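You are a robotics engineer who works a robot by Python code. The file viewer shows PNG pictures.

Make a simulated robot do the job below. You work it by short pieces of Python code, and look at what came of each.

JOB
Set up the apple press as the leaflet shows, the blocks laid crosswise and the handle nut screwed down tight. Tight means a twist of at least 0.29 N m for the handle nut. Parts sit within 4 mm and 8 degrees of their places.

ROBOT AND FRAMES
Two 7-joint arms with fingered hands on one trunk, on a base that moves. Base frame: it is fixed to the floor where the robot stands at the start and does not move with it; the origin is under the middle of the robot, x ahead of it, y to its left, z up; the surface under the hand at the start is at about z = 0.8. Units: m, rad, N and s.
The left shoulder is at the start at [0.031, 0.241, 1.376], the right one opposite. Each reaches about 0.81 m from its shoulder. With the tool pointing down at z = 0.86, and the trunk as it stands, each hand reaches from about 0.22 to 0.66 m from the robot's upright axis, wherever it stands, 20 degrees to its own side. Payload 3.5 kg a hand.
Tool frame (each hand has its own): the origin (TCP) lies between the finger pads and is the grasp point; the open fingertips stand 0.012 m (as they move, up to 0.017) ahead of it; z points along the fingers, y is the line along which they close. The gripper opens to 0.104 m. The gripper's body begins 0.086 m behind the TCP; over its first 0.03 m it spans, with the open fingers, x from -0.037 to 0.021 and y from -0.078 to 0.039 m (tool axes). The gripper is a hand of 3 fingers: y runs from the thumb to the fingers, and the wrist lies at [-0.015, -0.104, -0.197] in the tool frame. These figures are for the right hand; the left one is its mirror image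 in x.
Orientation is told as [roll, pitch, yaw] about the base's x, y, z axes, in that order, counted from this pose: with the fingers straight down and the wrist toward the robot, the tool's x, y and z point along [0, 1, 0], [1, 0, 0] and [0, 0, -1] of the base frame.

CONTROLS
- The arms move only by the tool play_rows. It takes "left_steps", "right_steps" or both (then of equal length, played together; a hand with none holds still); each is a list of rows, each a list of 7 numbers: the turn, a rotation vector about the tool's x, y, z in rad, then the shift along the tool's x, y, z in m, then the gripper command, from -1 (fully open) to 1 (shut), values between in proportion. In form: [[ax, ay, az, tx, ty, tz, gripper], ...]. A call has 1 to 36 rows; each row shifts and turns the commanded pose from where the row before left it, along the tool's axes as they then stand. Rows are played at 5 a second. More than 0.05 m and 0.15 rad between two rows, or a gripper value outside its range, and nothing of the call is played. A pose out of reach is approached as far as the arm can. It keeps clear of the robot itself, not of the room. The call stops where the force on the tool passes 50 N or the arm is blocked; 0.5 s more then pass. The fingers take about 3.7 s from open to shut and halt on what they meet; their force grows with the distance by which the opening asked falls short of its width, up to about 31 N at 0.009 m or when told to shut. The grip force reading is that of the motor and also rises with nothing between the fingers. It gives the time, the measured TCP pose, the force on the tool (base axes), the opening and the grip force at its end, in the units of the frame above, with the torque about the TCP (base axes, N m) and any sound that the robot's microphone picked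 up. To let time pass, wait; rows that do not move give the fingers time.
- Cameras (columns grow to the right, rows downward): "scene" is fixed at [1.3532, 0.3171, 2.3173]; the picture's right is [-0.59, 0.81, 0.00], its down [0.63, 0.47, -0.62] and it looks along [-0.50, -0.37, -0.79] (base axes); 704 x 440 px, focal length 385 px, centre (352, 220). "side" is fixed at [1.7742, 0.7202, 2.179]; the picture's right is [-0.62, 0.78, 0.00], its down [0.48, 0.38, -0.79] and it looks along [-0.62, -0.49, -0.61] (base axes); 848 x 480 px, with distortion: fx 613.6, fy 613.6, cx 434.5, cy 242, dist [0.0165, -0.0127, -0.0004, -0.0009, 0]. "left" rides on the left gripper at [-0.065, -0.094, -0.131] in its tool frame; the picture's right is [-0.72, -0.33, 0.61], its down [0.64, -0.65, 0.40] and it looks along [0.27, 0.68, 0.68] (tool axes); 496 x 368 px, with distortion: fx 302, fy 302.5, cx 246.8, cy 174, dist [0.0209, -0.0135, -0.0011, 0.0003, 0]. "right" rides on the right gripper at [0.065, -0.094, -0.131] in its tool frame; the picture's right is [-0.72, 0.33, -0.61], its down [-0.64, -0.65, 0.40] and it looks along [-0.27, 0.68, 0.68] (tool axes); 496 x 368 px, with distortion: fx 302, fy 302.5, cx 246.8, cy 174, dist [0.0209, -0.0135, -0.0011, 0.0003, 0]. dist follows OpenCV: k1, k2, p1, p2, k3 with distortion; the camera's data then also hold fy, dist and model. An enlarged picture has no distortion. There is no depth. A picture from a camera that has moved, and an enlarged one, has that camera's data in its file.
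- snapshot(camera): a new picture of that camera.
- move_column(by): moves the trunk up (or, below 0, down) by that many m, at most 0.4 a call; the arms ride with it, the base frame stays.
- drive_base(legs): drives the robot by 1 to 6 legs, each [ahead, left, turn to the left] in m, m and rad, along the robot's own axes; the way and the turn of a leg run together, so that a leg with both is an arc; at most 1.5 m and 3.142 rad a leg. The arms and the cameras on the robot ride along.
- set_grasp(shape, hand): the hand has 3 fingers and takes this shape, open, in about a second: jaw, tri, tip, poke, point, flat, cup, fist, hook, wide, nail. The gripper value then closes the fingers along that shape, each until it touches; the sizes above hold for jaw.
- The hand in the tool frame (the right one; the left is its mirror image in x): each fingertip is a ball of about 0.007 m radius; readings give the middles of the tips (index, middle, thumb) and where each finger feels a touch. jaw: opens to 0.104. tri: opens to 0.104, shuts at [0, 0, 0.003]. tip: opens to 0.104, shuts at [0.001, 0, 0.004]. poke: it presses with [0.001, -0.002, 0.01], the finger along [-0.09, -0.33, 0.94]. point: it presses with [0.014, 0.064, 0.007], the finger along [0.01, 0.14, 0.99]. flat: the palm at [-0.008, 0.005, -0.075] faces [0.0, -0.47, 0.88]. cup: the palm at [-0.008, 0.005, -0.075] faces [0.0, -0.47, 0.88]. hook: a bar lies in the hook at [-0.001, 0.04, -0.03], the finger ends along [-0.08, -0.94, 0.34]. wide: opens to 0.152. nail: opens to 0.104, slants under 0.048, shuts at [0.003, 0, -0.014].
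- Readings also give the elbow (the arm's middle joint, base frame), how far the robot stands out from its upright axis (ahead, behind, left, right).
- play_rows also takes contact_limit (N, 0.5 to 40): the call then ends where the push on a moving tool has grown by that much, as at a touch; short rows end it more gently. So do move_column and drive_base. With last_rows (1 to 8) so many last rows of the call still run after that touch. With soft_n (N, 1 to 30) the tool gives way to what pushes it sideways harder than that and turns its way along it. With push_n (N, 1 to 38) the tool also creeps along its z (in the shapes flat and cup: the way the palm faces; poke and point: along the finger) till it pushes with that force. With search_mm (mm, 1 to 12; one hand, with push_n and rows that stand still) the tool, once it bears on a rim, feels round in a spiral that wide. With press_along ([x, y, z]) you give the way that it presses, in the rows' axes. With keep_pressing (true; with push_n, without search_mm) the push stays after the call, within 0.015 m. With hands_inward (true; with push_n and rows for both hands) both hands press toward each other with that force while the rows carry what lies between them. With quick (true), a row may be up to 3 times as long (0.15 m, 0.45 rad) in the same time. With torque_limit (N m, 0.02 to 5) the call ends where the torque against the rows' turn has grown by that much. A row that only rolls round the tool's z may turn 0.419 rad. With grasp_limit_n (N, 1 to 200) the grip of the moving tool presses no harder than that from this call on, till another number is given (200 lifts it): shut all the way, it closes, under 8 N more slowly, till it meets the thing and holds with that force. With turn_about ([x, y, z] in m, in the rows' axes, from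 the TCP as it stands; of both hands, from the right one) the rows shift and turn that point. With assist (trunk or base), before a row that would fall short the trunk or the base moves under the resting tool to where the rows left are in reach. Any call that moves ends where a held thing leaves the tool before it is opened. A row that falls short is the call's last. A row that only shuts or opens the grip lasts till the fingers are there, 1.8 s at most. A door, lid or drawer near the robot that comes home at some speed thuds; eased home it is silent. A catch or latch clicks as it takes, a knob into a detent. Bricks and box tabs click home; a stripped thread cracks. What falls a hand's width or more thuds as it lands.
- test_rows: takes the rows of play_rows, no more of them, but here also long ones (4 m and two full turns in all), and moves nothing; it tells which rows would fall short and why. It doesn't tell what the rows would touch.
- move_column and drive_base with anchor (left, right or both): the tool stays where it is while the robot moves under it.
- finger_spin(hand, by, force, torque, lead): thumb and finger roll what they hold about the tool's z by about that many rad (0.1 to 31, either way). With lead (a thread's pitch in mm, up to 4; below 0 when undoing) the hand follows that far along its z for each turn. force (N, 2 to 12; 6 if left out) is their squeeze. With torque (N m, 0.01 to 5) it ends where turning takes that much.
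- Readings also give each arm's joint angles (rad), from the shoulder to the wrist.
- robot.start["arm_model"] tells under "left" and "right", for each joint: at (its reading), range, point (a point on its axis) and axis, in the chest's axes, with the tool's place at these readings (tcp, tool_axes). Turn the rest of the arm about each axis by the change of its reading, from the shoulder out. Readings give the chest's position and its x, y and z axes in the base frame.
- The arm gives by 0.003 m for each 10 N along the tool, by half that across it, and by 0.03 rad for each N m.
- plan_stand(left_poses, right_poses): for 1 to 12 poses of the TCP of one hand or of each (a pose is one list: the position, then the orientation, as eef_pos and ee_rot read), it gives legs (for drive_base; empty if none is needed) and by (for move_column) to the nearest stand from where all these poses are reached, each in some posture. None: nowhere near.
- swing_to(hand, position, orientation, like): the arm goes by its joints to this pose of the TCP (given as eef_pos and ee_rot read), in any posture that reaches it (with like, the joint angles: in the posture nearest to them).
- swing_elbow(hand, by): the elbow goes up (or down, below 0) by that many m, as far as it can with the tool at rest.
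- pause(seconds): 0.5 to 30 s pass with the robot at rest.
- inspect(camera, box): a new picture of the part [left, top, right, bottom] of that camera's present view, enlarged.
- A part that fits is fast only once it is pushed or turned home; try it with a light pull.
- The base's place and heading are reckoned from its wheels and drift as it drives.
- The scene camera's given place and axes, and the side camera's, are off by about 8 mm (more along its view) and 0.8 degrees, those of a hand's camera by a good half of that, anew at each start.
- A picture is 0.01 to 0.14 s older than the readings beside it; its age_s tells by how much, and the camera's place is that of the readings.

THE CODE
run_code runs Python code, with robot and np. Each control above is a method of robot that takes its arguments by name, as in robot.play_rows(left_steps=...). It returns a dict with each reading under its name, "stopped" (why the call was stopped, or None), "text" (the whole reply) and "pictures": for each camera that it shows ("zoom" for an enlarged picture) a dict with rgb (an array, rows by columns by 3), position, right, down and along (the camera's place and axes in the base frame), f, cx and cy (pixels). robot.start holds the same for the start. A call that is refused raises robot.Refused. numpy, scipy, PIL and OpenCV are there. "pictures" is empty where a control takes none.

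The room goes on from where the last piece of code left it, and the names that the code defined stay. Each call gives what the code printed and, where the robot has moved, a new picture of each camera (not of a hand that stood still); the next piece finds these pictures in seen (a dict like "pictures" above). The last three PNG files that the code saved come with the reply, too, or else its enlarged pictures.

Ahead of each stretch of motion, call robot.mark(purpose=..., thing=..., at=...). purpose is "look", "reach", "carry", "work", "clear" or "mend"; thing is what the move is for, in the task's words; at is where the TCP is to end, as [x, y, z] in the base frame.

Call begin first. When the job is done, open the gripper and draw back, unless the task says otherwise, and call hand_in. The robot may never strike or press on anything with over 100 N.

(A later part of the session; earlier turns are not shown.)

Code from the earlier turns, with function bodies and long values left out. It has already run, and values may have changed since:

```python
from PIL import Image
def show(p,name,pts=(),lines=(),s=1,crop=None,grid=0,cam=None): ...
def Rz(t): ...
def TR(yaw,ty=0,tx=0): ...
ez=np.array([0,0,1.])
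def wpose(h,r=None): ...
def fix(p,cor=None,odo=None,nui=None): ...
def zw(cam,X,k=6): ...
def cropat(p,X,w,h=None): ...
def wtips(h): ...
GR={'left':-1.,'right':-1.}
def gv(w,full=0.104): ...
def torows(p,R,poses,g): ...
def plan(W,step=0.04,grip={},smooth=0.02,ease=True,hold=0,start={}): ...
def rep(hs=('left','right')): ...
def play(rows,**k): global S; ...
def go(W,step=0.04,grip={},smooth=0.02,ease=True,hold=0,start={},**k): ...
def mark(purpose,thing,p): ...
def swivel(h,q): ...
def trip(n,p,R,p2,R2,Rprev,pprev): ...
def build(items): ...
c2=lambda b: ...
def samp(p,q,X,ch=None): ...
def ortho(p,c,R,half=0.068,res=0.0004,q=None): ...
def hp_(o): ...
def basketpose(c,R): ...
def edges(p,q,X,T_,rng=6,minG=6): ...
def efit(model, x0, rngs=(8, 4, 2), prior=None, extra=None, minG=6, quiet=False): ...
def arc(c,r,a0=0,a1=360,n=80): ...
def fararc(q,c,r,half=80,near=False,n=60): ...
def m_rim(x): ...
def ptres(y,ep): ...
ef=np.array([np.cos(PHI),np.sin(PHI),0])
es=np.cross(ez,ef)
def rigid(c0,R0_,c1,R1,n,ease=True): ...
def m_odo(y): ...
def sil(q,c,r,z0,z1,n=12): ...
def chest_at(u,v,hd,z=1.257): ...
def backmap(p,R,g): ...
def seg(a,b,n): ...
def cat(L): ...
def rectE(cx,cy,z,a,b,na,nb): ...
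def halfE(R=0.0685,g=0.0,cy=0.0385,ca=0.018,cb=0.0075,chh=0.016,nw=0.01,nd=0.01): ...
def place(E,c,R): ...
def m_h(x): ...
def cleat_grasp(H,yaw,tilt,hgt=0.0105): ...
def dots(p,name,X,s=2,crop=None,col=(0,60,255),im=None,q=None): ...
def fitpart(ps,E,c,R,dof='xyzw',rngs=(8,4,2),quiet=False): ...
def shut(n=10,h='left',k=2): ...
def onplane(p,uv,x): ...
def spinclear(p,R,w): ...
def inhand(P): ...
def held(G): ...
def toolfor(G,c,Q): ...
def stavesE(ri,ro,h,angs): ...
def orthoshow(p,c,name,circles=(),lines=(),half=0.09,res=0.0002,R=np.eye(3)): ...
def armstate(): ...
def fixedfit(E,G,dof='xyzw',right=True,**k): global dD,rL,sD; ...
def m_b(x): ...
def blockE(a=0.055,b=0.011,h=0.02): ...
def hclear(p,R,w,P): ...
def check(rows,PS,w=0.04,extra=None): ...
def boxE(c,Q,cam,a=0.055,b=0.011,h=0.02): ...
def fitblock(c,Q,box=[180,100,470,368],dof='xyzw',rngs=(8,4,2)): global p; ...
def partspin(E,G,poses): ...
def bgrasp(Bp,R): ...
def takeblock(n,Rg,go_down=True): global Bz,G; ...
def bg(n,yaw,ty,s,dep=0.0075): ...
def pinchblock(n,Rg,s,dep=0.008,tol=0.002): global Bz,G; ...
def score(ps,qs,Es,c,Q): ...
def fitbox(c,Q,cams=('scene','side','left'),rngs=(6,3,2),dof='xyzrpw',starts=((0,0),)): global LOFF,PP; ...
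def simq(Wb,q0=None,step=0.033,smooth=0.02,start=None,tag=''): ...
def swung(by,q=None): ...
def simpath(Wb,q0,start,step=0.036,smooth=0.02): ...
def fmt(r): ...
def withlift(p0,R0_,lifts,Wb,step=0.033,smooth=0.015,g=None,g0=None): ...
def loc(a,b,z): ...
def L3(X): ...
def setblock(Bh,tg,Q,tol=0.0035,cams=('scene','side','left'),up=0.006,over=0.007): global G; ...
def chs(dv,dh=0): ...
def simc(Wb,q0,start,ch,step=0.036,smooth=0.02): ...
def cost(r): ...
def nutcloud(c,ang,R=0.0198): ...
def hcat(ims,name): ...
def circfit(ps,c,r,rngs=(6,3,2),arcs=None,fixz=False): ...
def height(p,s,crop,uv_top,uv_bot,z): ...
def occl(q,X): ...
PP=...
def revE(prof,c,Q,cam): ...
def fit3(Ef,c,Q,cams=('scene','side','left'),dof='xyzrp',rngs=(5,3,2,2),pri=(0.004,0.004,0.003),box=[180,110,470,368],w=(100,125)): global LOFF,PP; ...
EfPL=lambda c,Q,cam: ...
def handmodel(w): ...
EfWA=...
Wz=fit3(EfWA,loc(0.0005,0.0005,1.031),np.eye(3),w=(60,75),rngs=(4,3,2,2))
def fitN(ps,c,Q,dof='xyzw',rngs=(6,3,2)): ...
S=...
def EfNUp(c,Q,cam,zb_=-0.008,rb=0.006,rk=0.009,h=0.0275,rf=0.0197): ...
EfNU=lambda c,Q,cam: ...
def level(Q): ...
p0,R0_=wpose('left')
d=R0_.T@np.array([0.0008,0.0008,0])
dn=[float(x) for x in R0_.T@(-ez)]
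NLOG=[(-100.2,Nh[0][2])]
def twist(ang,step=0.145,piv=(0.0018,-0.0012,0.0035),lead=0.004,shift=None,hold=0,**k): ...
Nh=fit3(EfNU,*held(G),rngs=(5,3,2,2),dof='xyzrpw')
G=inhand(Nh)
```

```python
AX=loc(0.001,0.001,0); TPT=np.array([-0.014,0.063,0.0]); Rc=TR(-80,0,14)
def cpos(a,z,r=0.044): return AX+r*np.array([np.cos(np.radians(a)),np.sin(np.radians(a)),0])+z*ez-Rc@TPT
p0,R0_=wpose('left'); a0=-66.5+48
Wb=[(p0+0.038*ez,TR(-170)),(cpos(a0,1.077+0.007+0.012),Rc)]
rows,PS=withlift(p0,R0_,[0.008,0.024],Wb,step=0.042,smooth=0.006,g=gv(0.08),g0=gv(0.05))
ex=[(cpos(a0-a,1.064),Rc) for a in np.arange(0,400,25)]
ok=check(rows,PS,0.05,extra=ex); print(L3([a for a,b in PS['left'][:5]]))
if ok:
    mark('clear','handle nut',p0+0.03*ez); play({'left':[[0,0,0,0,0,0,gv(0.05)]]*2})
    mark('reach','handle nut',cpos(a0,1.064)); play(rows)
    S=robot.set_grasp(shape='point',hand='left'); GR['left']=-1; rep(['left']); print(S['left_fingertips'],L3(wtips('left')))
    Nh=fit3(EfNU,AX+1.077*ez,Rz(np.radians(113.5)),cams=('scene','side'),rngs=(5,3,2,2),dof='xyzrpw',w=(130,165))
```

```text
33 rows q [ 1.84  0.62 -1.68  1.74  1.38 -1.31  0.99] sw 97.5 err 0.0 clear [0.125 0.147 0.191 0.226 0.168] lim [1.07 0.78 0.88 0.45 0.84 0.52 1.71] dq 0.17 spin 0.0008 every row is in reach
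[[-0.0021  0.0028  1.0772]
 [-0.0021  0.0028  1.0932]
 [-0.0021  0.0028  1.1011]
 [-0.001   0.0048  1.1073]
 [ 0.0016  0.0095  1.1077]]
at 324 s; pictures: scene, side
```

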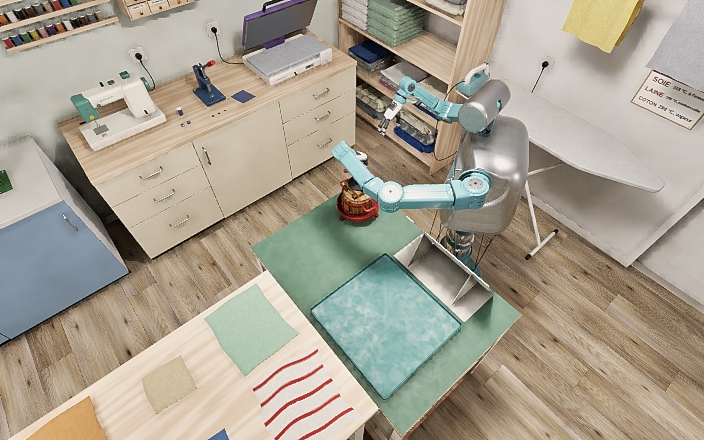

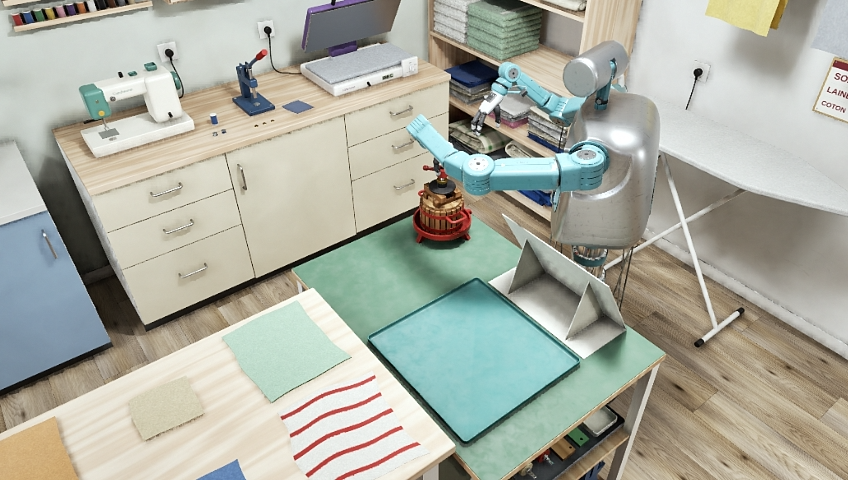

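```python
if check(rows,PS,0.05):
    mark('clear','handle nut',p0+0.03*ez); play({'left':[[0,0,0,0,0,0,gv(0.05)]]*2})
    mark('reach','handle nut',cpos(a0,1.064)); play(rows)
    S=robot.set_grasp(shape='point',hand='left'); GR['left']=-1; rep(['left']); print(S['left_fingertips'],L3(wtips('left')))
    Nh=fit3(EfNU,AX+1.077*ez,Rz(np.radians(113.5)),cams=('scene','side'),rngs=(5,3,2,2),dof='xyzrpw',w=(130,165))
    hcat([show(p,'z2.png',s=s,crop=cropat(p,AX+1.11*ez+0.03*ef+0.02*es,w)) for p,s,w in zip(PP,(2.4,2.0),(140,170))],'z2.png')
```

```text
17 rows q [ 1.9   0.65 -1.64  1.76  1.44 -1.37  0.97] sw 96.4 err 0.0 clear [0.125 0.147 0.25  0.23  0.22 ] lim [1.07 0.78 0.92 0.75 0.84 0.52 1.78] dq 0.17 spin 0.0211 every row is in reach
t 325.4 stopped None
left [ 0.3551 -0.3745  1.0714] [   1.5   -0.5 -179.7] F [0.7, 0.5, 0.4] T [0.01, 0.02, 0.01] w 0.0489 gf 0.0 q [1.564, 0.382, -1.332, 1.091, 2.002, -1.456, -1.23]
   left_mean force: [-0.18, -0.2, -1.56]
   right_mean force: [0.11, -0.12, 0.13]
   left joints allow a turn about the tool's z of: [0.698, -4.014]
t 329.2 stopped None
left [ 0.4031 -0.3273  1.1126] [  0.1  13.4 -80.1] F [-0.3, 0.0, -0.9] T [0.01, 0.01, -0.04] w 0.0817 gf 0.0 q [1.904, 0.648, -1.649, 1.772, 1.436, -1.361, 0.97]
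   left joints allow a turn about the tool's z of: [2.094, -2.094]
t 330.8 stopped None
left [ 0.4029 -0.3273  1.1125] [  0.1  13.4 -80.2] F [-0.5, -0.6, 0.1] T [0.02, 0.02, -0.02] w 0.0 gf 0.0 q [1.902, 0.648, -1.648, 1.772, 1.436, -1.361, 0.969]
[[-0.0141, 0.0664, -0.0016], [0.0091, -0.0085, -0.0523], [-0.0182, 0.0332, -0.0256]] [[ 0.0452 -0.0035  1.0986]
 [ 0.0382  0.0614  1.1654]
 [ 0.0294  0.0184  1.1297]]
ef,es,z [0.0013 0.0016 1.077 ] axis tilt(ef,es) deg [1.5 1.5] yaw 112.6 left offset [0. 0. 0.] inl [75, 103] / 116
at 331 s; pictures: scene, left, side, z1.png, z2.png
```

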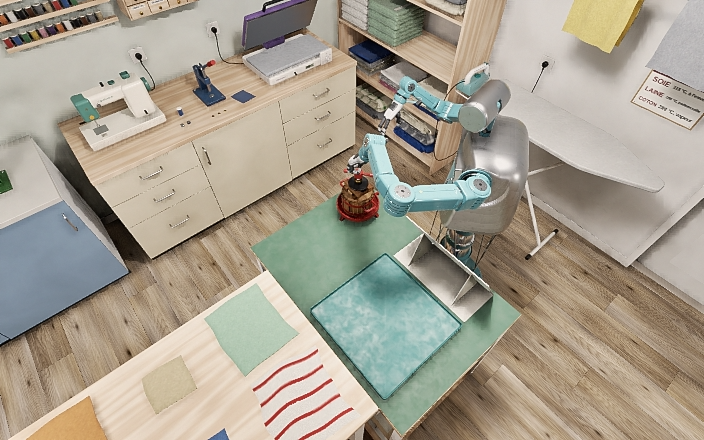

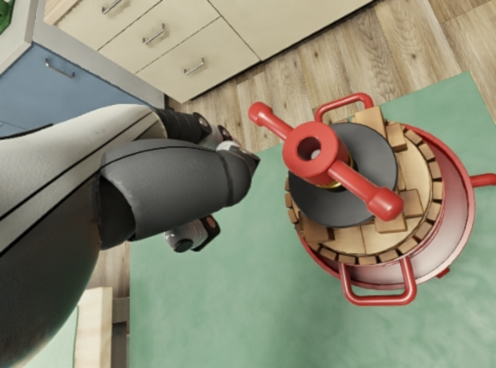

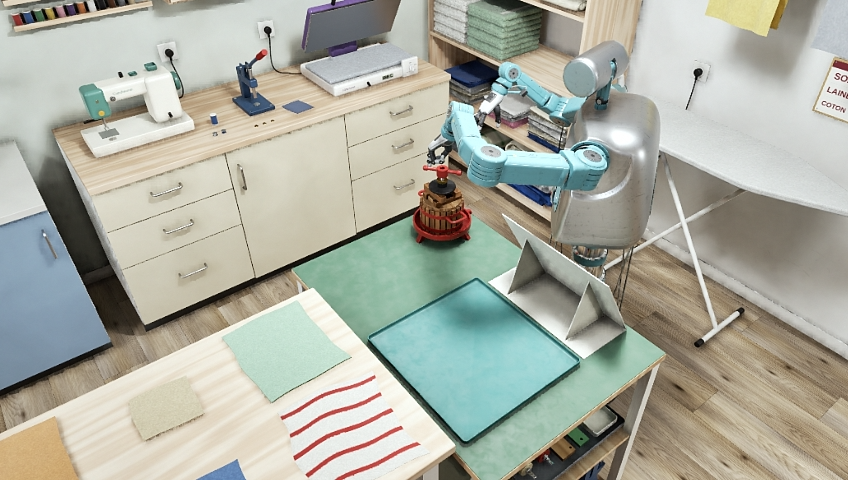

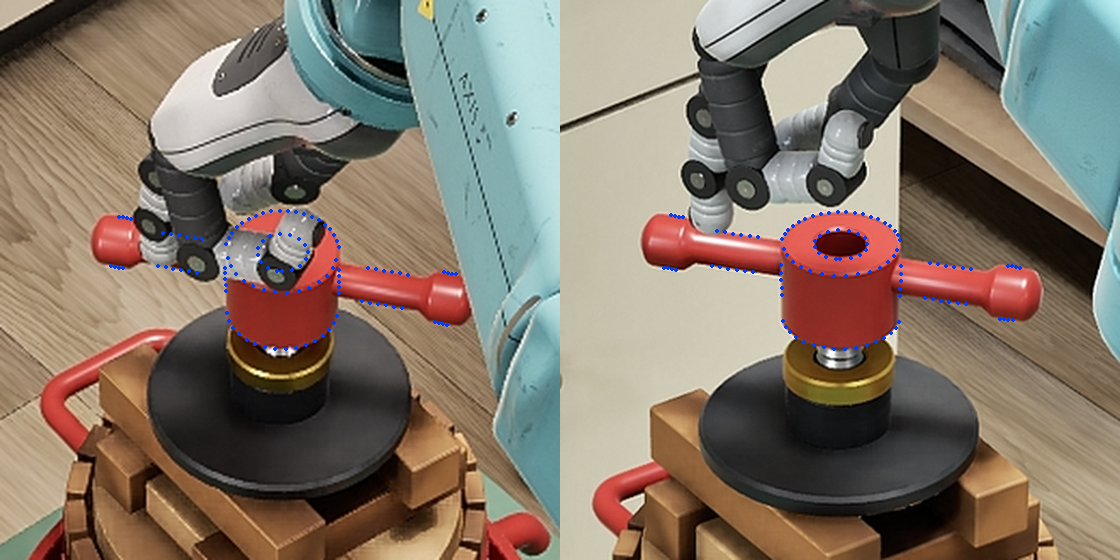

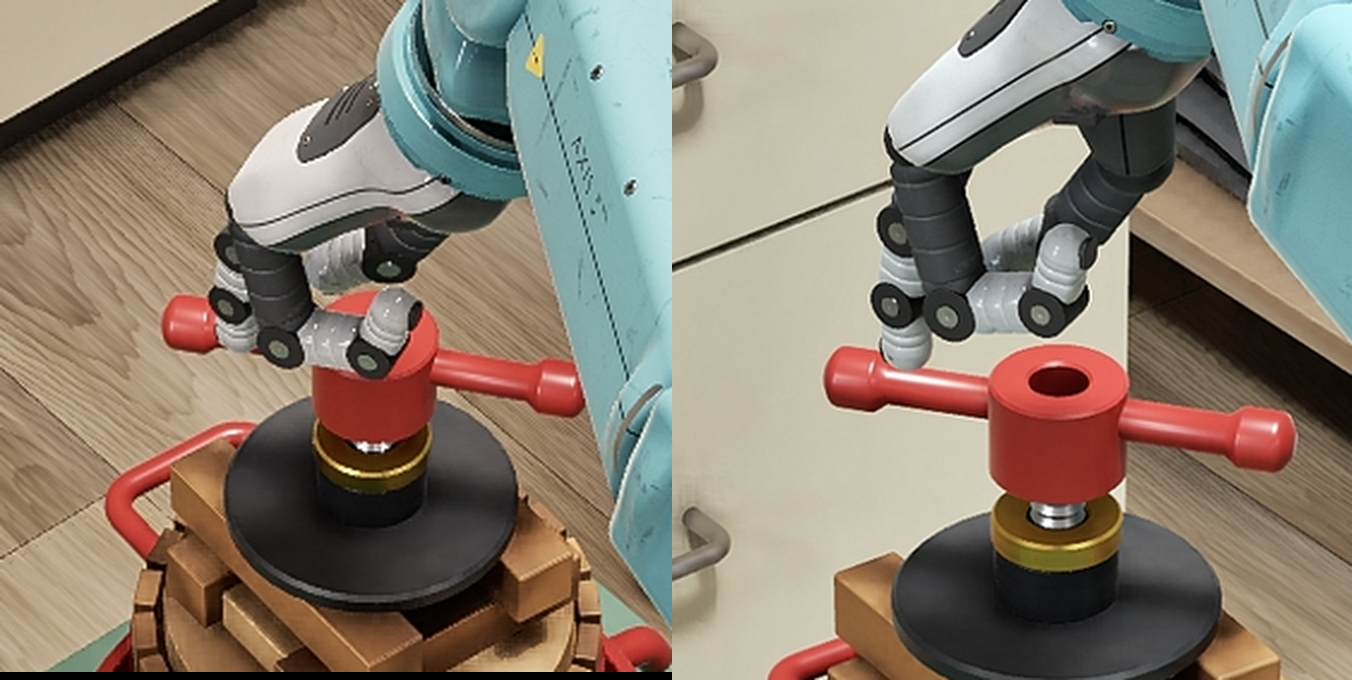

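```python
TPT=np.array([-0.0141,0.0664,-0.0016]); AX=loc(0.0005,0.0008,0); NLOG.append((-247.4,1.077))
p0,R0_=wpose('left'); Rc=R0_
def crank(a_from,a_to,z0,pitch,pre=(),da=20,r=0.043,**k):
    n=int(np.ceil((a_from-a_to)/da))+1; kk=np.arange(n)+0.5; w=np.minimum(1,np.minimum(kk/1.3,(n-kk)/1.6)+0.1); f=np.cumsum(w)/w.sum()
    P_=list(pre)+[(cpos(a_from+(a_to-a_from)*x,z0+pitch*(a_to-a_from)*x/360,r),Rc) for x in f]
    p0=wpose('left')[0]; rows={'left':torows(p0,Rc,P_,[GR['left']]*len(P_))}
    tx=robot.test_rows(left_steps=rows['left'])['text'].split('\n')[0]; print(len(P_),tx)
    if tx.startswith('every row'): play(rows,**k)
    t=wtips('left')[0]-AX; print('tip r,az,z',np.hypot(*t[:2]).round(4),np.degrees(np.arctan2(t[1],t[0])).round(1),t[2].round(4))
mark('work','handle nut',cpos(-409,1.060))
crank(-28,-409,1.0638,0.004,pre=[(cpos(-22,1.092),Rc),(cpos(-22,1.080),Rc),(cpos(-24,1.069),Rc),(cpos(-28,1.064),Rc)])
Nh=fit3(EfNU,loc(0.001,0.0012,1.073),Rz(np.radians(112.6)),cams=('scene','side','left'),rngs=(8,5,3,2,2),dof='xyzrpw',w=(130,165),box=[200,60,480,300])
```

```text
25 every row is in reach
t 336.3 stopped None
left [ 0.3925 -0.3421  1.0732] [  0.3  13.7 -80.3] F [0.9, 0.1, -0.1] T [-0.03, 0.03, 0.05] w 0.0 gf 0.0 q [1.843, 0.588, -1.698, 1.73, 1.375, -1.297, 1.002]
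   left_touch: [[-0.0192, 0.0646, -0.0058], -, -]
   left joints allow a turn about the tool's z of: [1.92, -1.92]
tip r,az,z 0.0433 -42.3 1.0578
ef,es,z [0.0013 0.0012 1.0733] axis tilt(ef,es) deg [ 0.1 -0.6] yaw 118.5 left offset [-0.001   0.0013  0.0009] inl [66, 78, 72] / 116
at 336 s; pictures: scene, left, side, z1.png
```

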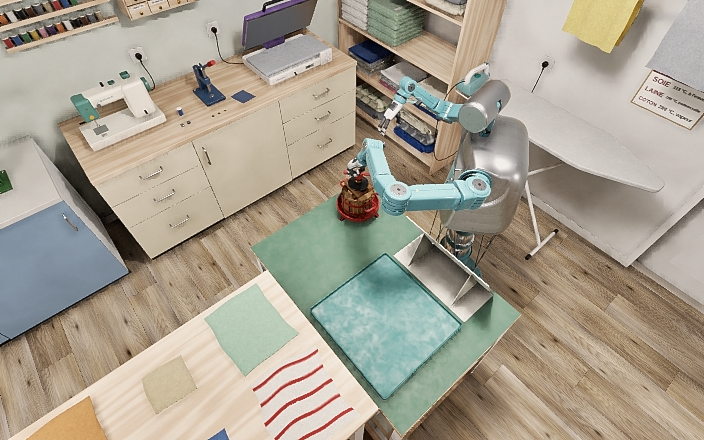

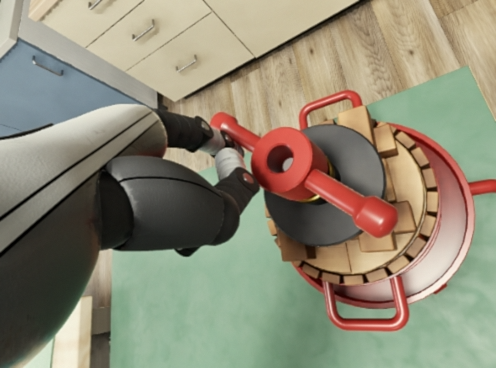

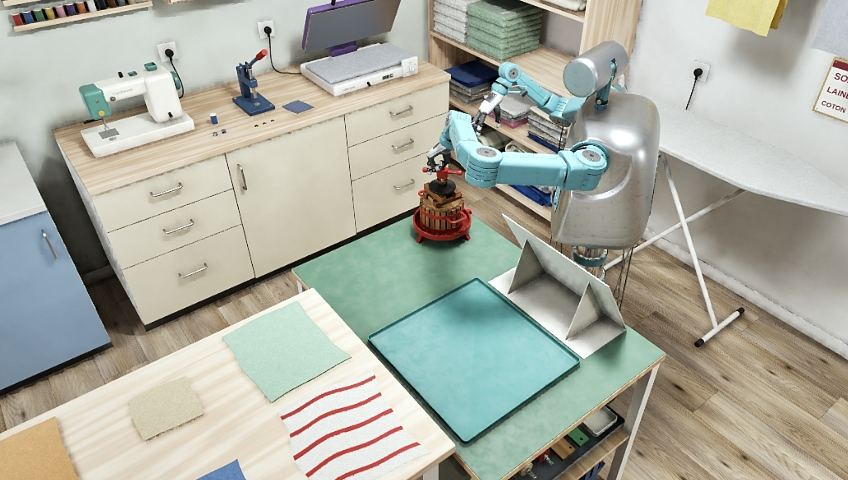

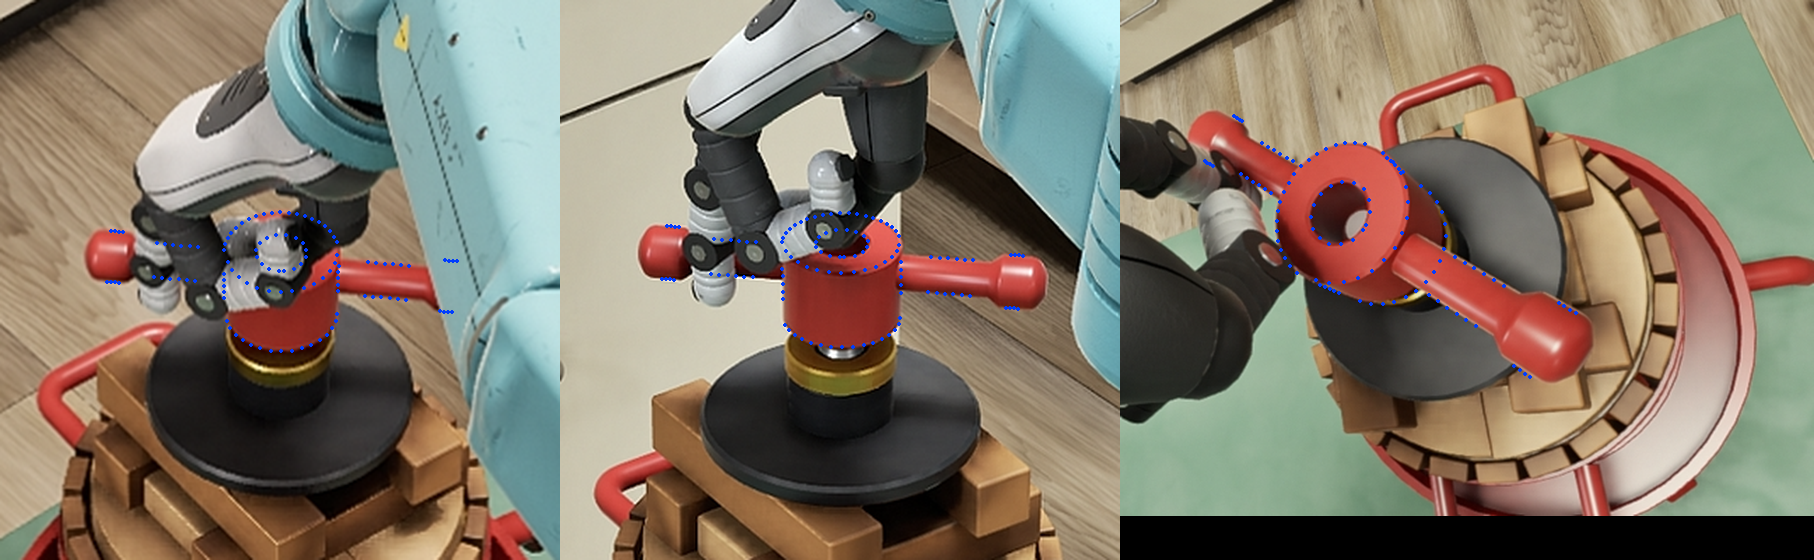

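```python
NLOG.append((118.5-720,Nh[0][2]))
Rc=wpose('left')[1]
mark('work','handle nut',cpos(-46-720,1.0525))
crank(-46,-46-720,1.0603,0.004,da=21)
Nh=fit3(EfNU,loc(0.001,0.0012,1.0653),Rz(np.radians(119)),cams=('scene','side','left'),rngs=(8,5,3,2,2),dof='xyzrpw',w=(130,165),box=[200,60,480,300])
a=PP[1]; dots(a,'z2.png',np.vstack([place(EfNU(*Nh,fix(a)['position']),*Nh)[0],place(EfWA(*Wz,fix(a)['position']),*Wz)[0]]),s=7,crop=cropat(a,loc(0,0,1.035),60,55))
```

```text
36 every row is in reach
t 344.1 stopped None
left [ 0.3915 -0.3416  1.0673] [  0.3  13.8 -80.3] F [0.9, 0.1, 0.0] T [0.0, -0.06, 0.04] w 0.0 gf 0.2 q [1.824, 0.59, -1.696, 1.735, 1.356, -1.293, 1.009]
   left_touch: [[-0.0186, 0.068, -0.0039], -, -]
   left joints allow a turn about the tool's z of: [1.92, -2.094]
tip r,az,z 0.0435 -44.4 1.0523
ef,es,z [0.0011 0.0013 1.0653] axis tilt(ef,es) deg [-0.7 -0.7] yaw 119.6 left offset [-0.002   0.0004  0.0007] inl [60, 79, 83] / 116
at 344 s; pictures: scene, left, side, z1.png, z2.png
```

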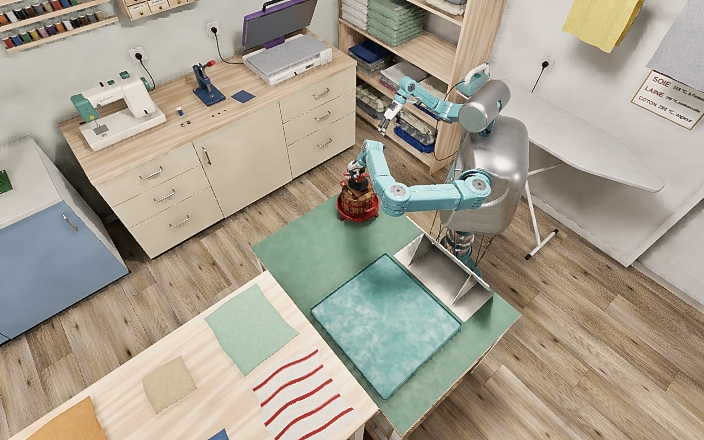

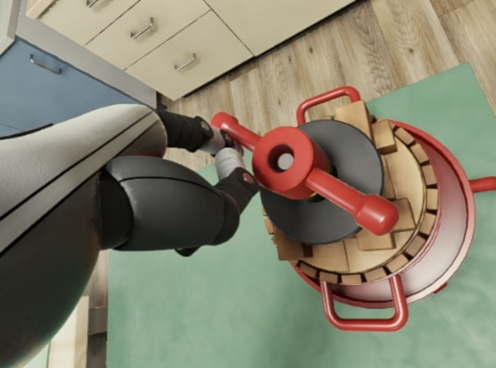

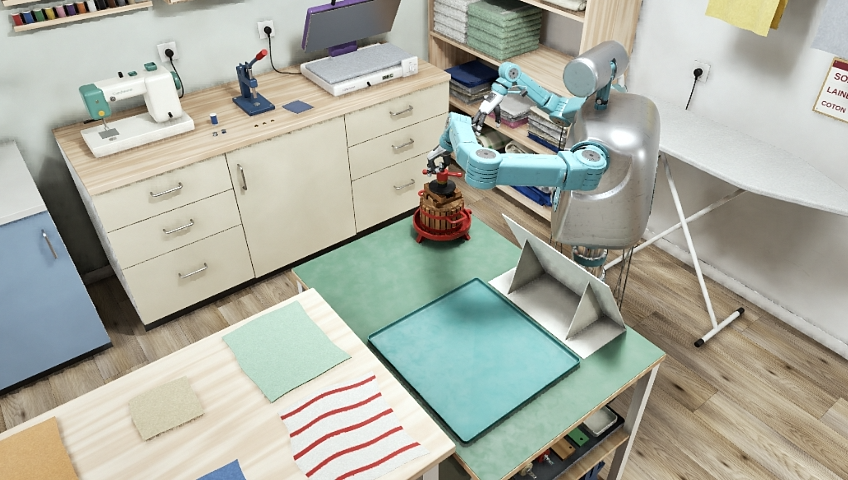

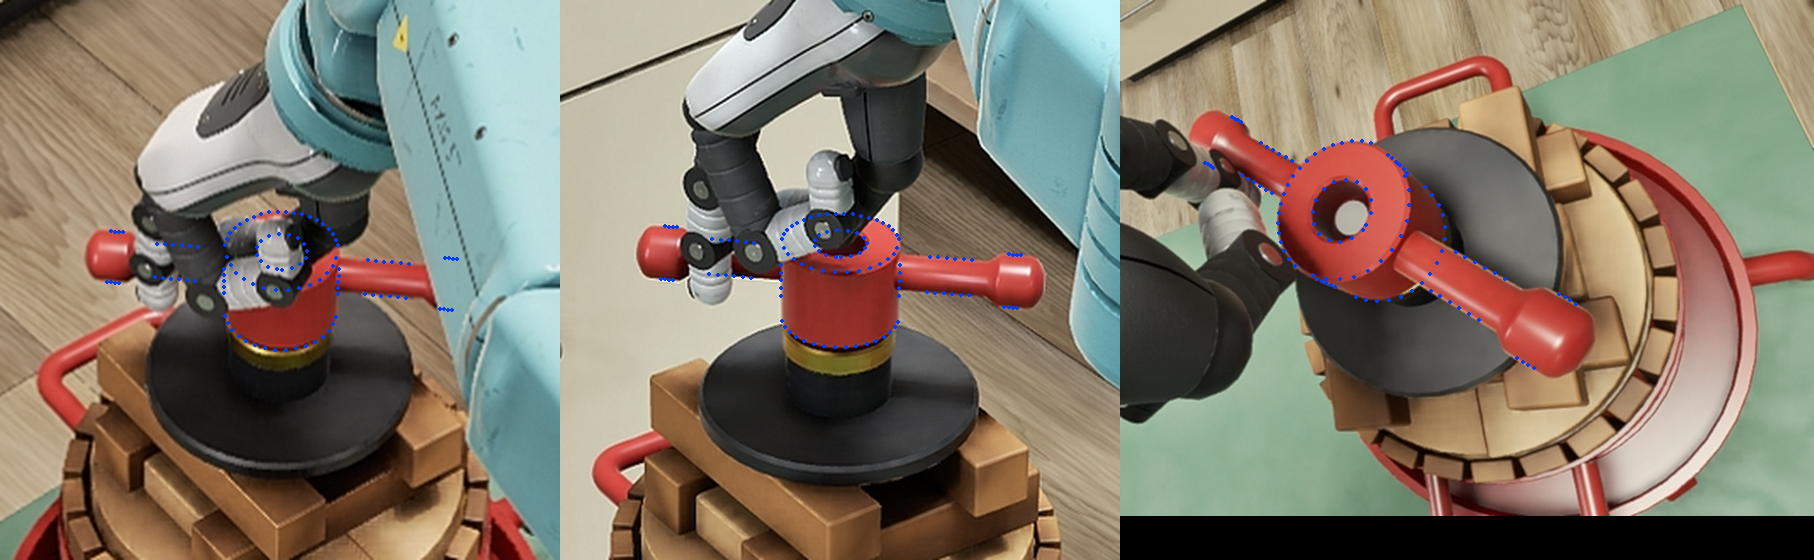

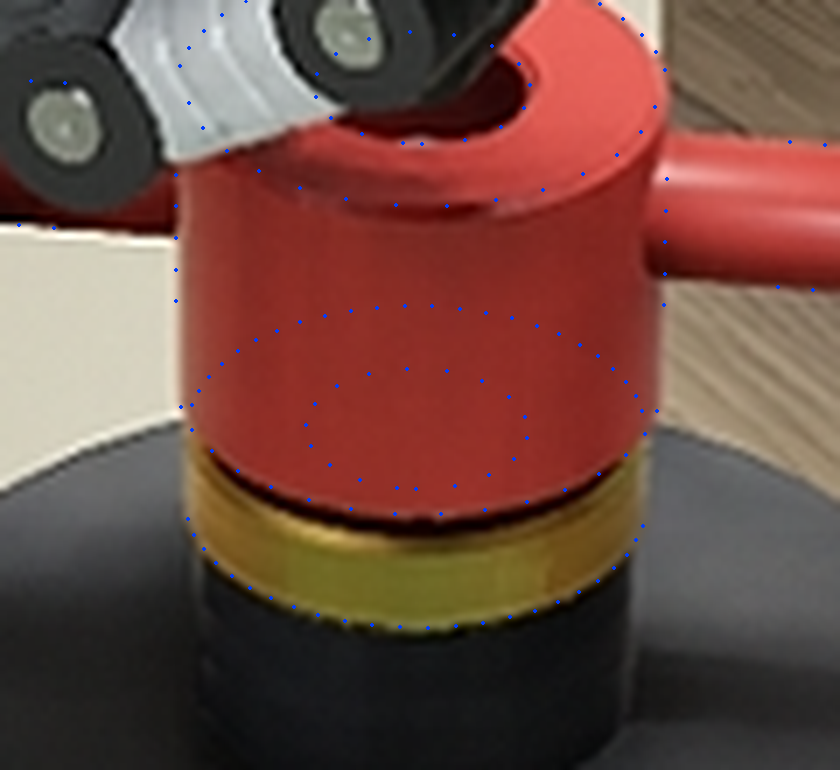

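```python
NLOG.append((119.6-1440,Nh[0][2]))
Rc=wpose('left')[1]
mark('work','handle nut',cpos(-46-300,1.049))
crank(-47,-47-200,1.0523,0.004,da=20)
F=np.array(S['left_contact_force'])
if S['stopped'] is None and np.linalg.norm(F)<3:
    Rc=wpose('left')[1]
    crank(-247,-247-220,1.0501,0.004,da=6.5,contact_limit=3.5)
t=wtips('left')[0]-AX; az=np.degrees(np.arctan2(t[1],t[0]))
Nh=fit3(EfNU,loc(0.001,0.0012,1.062),Rz(np.radians(az-17+180)),cams=('scene','side','left'),rngs=(8,5,3,2,2),dof='xyzrpw',w=(130,165),box=[160,40,480,300])
```

```text
11 every row is in reach
t 346.8 stopped None
left [ 0.3439 -0.27    1.0657] [  0.3  13.7 -80.4] F [-1.5, -0.3, -0.1] T [-0.02, 0.0, -0.06] w 0.0961 gf 0.0 q [1.864, 0.63, -1.716, 2.075, 1.311, -1.354, 1.306]
   left_touch: [[-0.0078, 0.061, -0.0016], -, -]
   left joints allow a turn about the tool's z of: [3.491, -2.443]
tip r,az,z 0.0491 113.3 1.051
35 every row is in reach
t 349.3 stopped stopped in row 10 (left hand): the force on the tool changed by as much as was asked; the commanded pose now lies on the row's line, as far along as the tool got
left [ 0.3773 -0.2707  1.0629] [  0.2  14.  -80.7] F [-1.8, 1.3, 0.1] T [0.04, 0.03, -0.13] w 0.0961 gf 0.2 q [1.852, 0.728, -1.716, 2.066, 1.312, -1.33, 1.197]
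   left_touch: [[-0.0093, 0.068, -0.0038], -, -]
   left joints allow a turn about the tool's z of: [3.491, -2.443]
   stopped in row 10 (left hand): the force on the tool changed by as much as was asked; the commanded pose now lies on the row's line, as far along as the tool got
tip r,az,z 0.0464 70.3 1.0479
ef,es,z [0.0012 0.0017 1.0622] axis tilt(ef,es) deg [-0.1  1.5] yaw -126.4 left offset [-0.0009  0.0011  0.    ] inl [99, 90, 62] / 116
at 349 s; pictures: scene, left, side, z1.png
```

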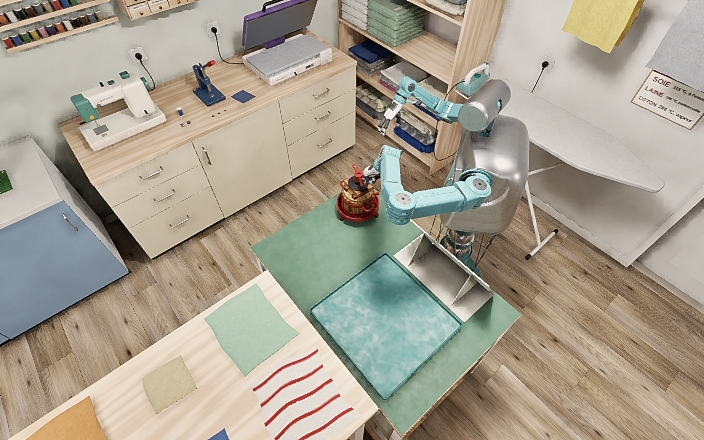

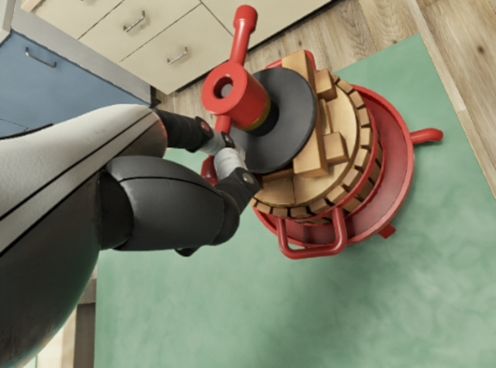

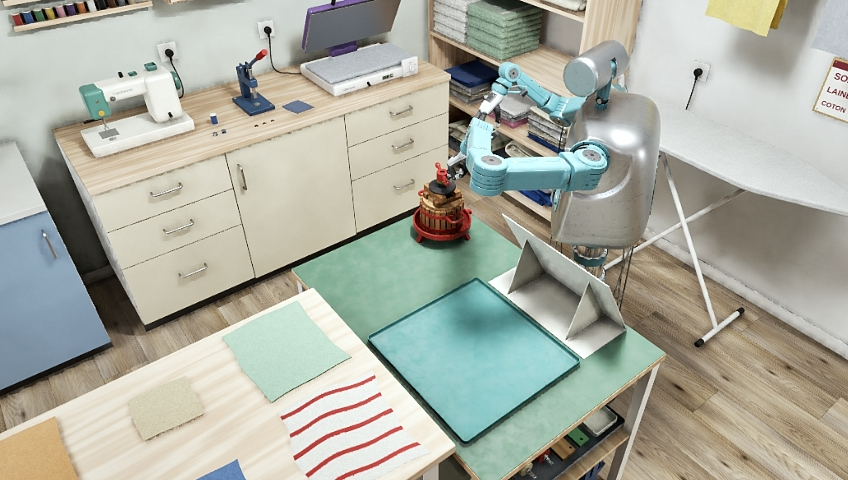

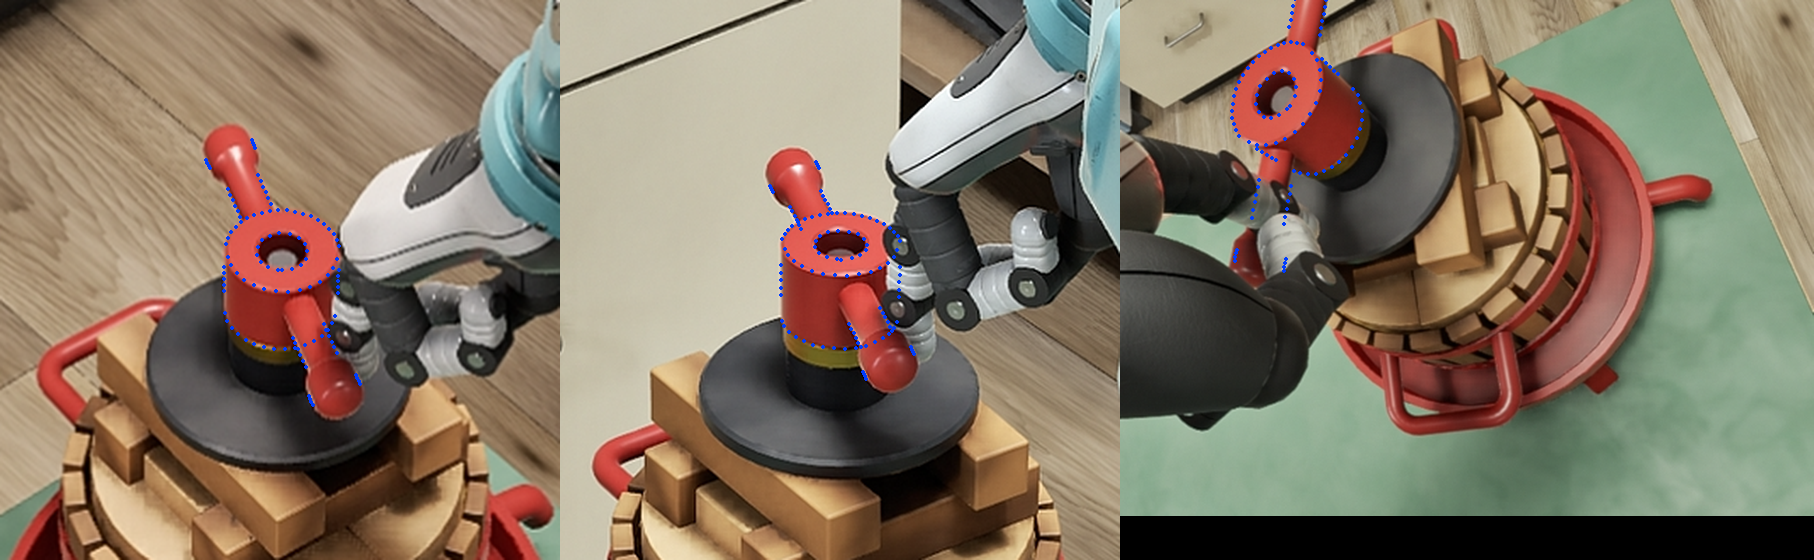

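```python
NLOG.append((-126.4-1440,Nh[0][2])); Nseat=Nh
REF=[zw(c,loc(0,0,0.97)) for c in('scene','side')]
p0,R0_=wpose('left'); back=np.array([-np.sin(np.radians(54)),np.cos(np.radians(54)),0]); Rg=TR(53.6-90-20)
pg=loc(0.0005,0.0008,1.0622-0.008)-Rg@np.array([0.0018,-0.0012,0])
rows,PS=plan({'left':[(p0+0.005*back+0.004*ez,R0_),(p0+0.005*back+0.034*ez,R0_),(pg+0.036*ez,Rg)]},step=0.022,smooth=0.004)
print(L3([a+b@TPT for a,b in PS['left']])); check(rows,PS,0.05)
mark('reach','handle nut',pg); play(rows)
S=robot.set_grasp(shape='tri',hand='left'); GR['left']=-1; rep(['left'])
Nh=fit3(EfNU,*Nh,rngs=(5,3,2,2),dof='xyzrpw',w=(130,165)); print(inhand(Nh)[0],LOFF)
```

```text
[[-0.0005  0.0442  1.0539]
 [-0.0013  0.0445  1.0727]
 [ 0.0015  0.0383  1.0828]
 [ 0.007   0.026   1.0839]
 [ 0.0124  0.014   1.0849]
 [ 0.0177  0.0021  1.086 ]
 [ 0.023  -0.0096  1.0871]
 [ 0.0281 -0.021   1.0883]
 [ 0.0332 -0.0323  1.0895]
 [ 0.0381 -0.0434  1.0906]
 [ 0.0415 -0.0511  1.0915]
 [ 0.0428 -0.0542  1.0918]]
12 rows q [ 1.88  0.39 -1.75  1.75  1.11 -1.47  1.64] sw 104.3 err 0.0 clear [0.159 0.189 0.184 0.22  0.165] lim [1.06 0.79 0.82 0.45 1.48 0.54 1.36] dq 0.06 spin 0.0201 every row is in reach
t 352.2 stopped None
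left [ 0.3618 -0.3766  1.0911] [  0.2  -0.1 -56. ] F [0.1, -0.6, -0.4] T [0.0, 0.0, 0.0] w 0.0001 gf 0.1 q [1.878, 0.401, -1.738, 1.759, 1.103, -1.482, 1.644]
   left joints allow a turn about the tool's z of: [2.618, -1.745]
t 353.1 stopped None
left [ 0.3618 -0.3766  1.0911] [  0.2  -0.1 -56.1] F [-0.2, 0.8, -0.3] T [-0.01, -0.01, 0.0] w 0.0929 gf 0.0 q [1.878, 0.401, -1.738, 1.761, 1.103, -1.482, 1.642]
ef,es,z [0.0013 0.0014 1.062 ] axis tilt(ef,es) deg [1.4 0.1] yaw -126.5 left offset [-0.0006 -0.0001 -0.0009] inl [106, 93, 82] / 116
[-0.0016 -0.0019  0.0291] [-0.0006 -0.0001 -0.0009]
at 353 s; pictures: scene, left, side, z1.png
```

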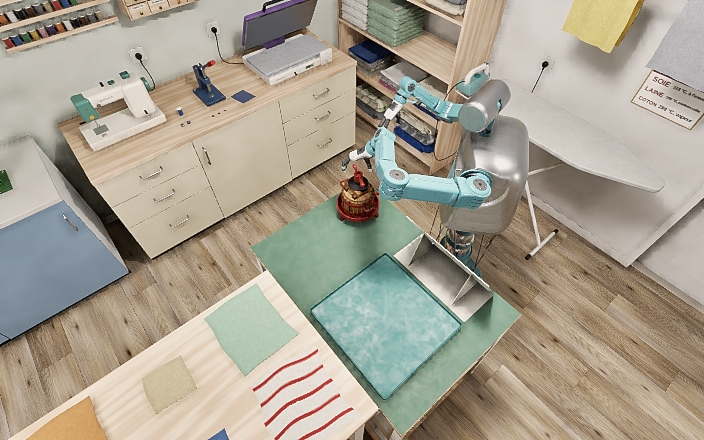

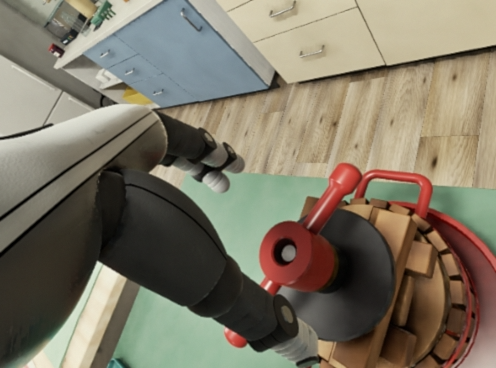

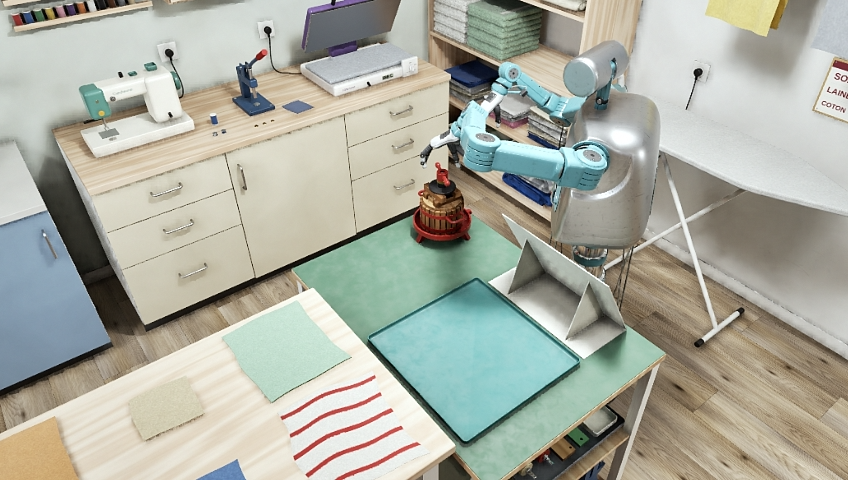

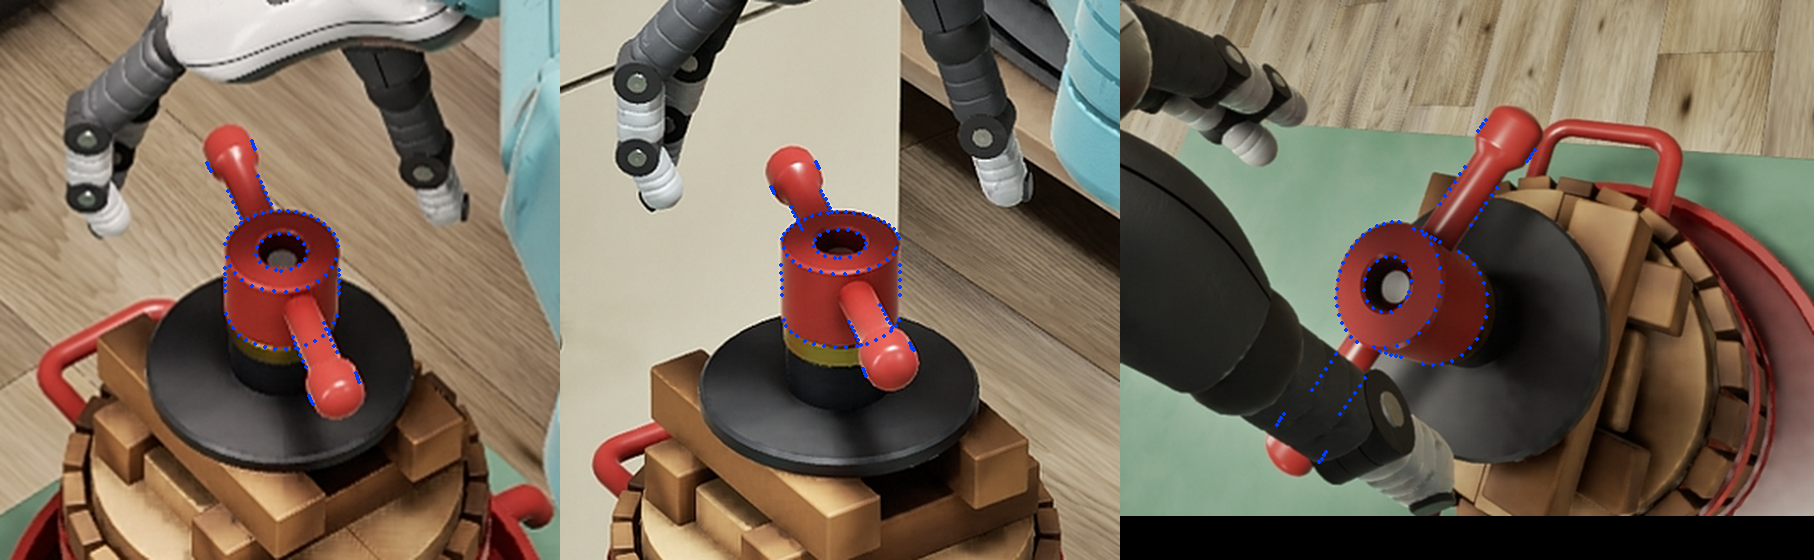

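```python
GN=np.array([0.0017,-0.0005,-0.0085]); p0,Rg=wpose('left'); pg=Nh[0]-Rg@GN
go({'left':[(pg+0.018*ez,Rg),(pg,Rg)]},step=0.009,smooth=0.004,grip={'left':gv(0.05)},hold=1)
Nh=fit3(EfNU,*Nh,rngs=(5,3,2,2),dof='xyzrpw'); e=inhand((Nh[0]+LOFF,Nh[1]))[0]-GN; print('off',e)
if np.linalg.norm(e[:2])<0.004:
    pre=[[0,0,0,float(e[0]),float(e[1]),0,gv(0.044)]] if np.linalg.norm(e[:2])>0.001 else []
    play({'left':pre+[[0,0,0,0,0,0,1]]*3},grasp_limit_n=24); print(S['left_fingertips'])
    Nh=fit3(EfNU,*Nh,rngs=(5,3,2,2),dof='xyzrpw'); G=inhand(Nh); print(G[0])
```

```text
t 355.1 stopped None
left [ 0.3566 -0.3783  1.0527] [  0.2  -0.1 -56.1] F [0.7, 0.5, -0.9] T [-0.02, 0.02, 0.0] w 0.0499 gf 0.0 q [1.808, 0.386, -1.772, 1.759, 1.026, -1.452, 1.689]
   left joints allow a turn about the tool's z of: [2.618, -1.745]
ef,es,z [0.0014 0.0016 1.0622] axis tilt(ef,es) deg [ 1.2 -0.1] yaw -126.6 left offset [-0.0007 -0.0003 -0.0001] inl [99, 93, 71] / 116
off [ 0.0016  0.0001 -0.0009]
t 356.9 stopped None
left [ 0.3577 -0.3772  1.0526] [  0.2  -0.1 -56.1] F [-0.7, -0.5, -0.8] T [0.03, 0.01, 0.01] w 0.0285 gf 24.3 q [1.808, 0.389, -1.772, 1.763, 1.025, -1.452, 1.691]
   left_mean force: [-0.68, 0.05, -0.22]
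   left_touch: [[-0.0064, 0.0153, 0.0044], [0.008, 0.0188, 0.0039], [0.0004, -0.021, 0.0037]]
   right_mean force: [0.0, -0.35, 0.07]
   left joints allow a turn about the tool's z of: [2.618, -1.745]
[[-0.009, 0.0197, 0.004], [0.0092, 0.0222, 0.0036], [0.0002, -0.0254, 0.0035]]
ef,es,z [0.0014 0.0017 1.0621] axis tilt(ef,es) deg [1.6 0. ] yaw -126.5 left offset [-0.0007 -0.0001  0.0001] inl [93, 90, 57] / 116
[ 0.0026 -0.0001 -0.0095]
at 357 s; pictures: scene, left, side, z1.png
```

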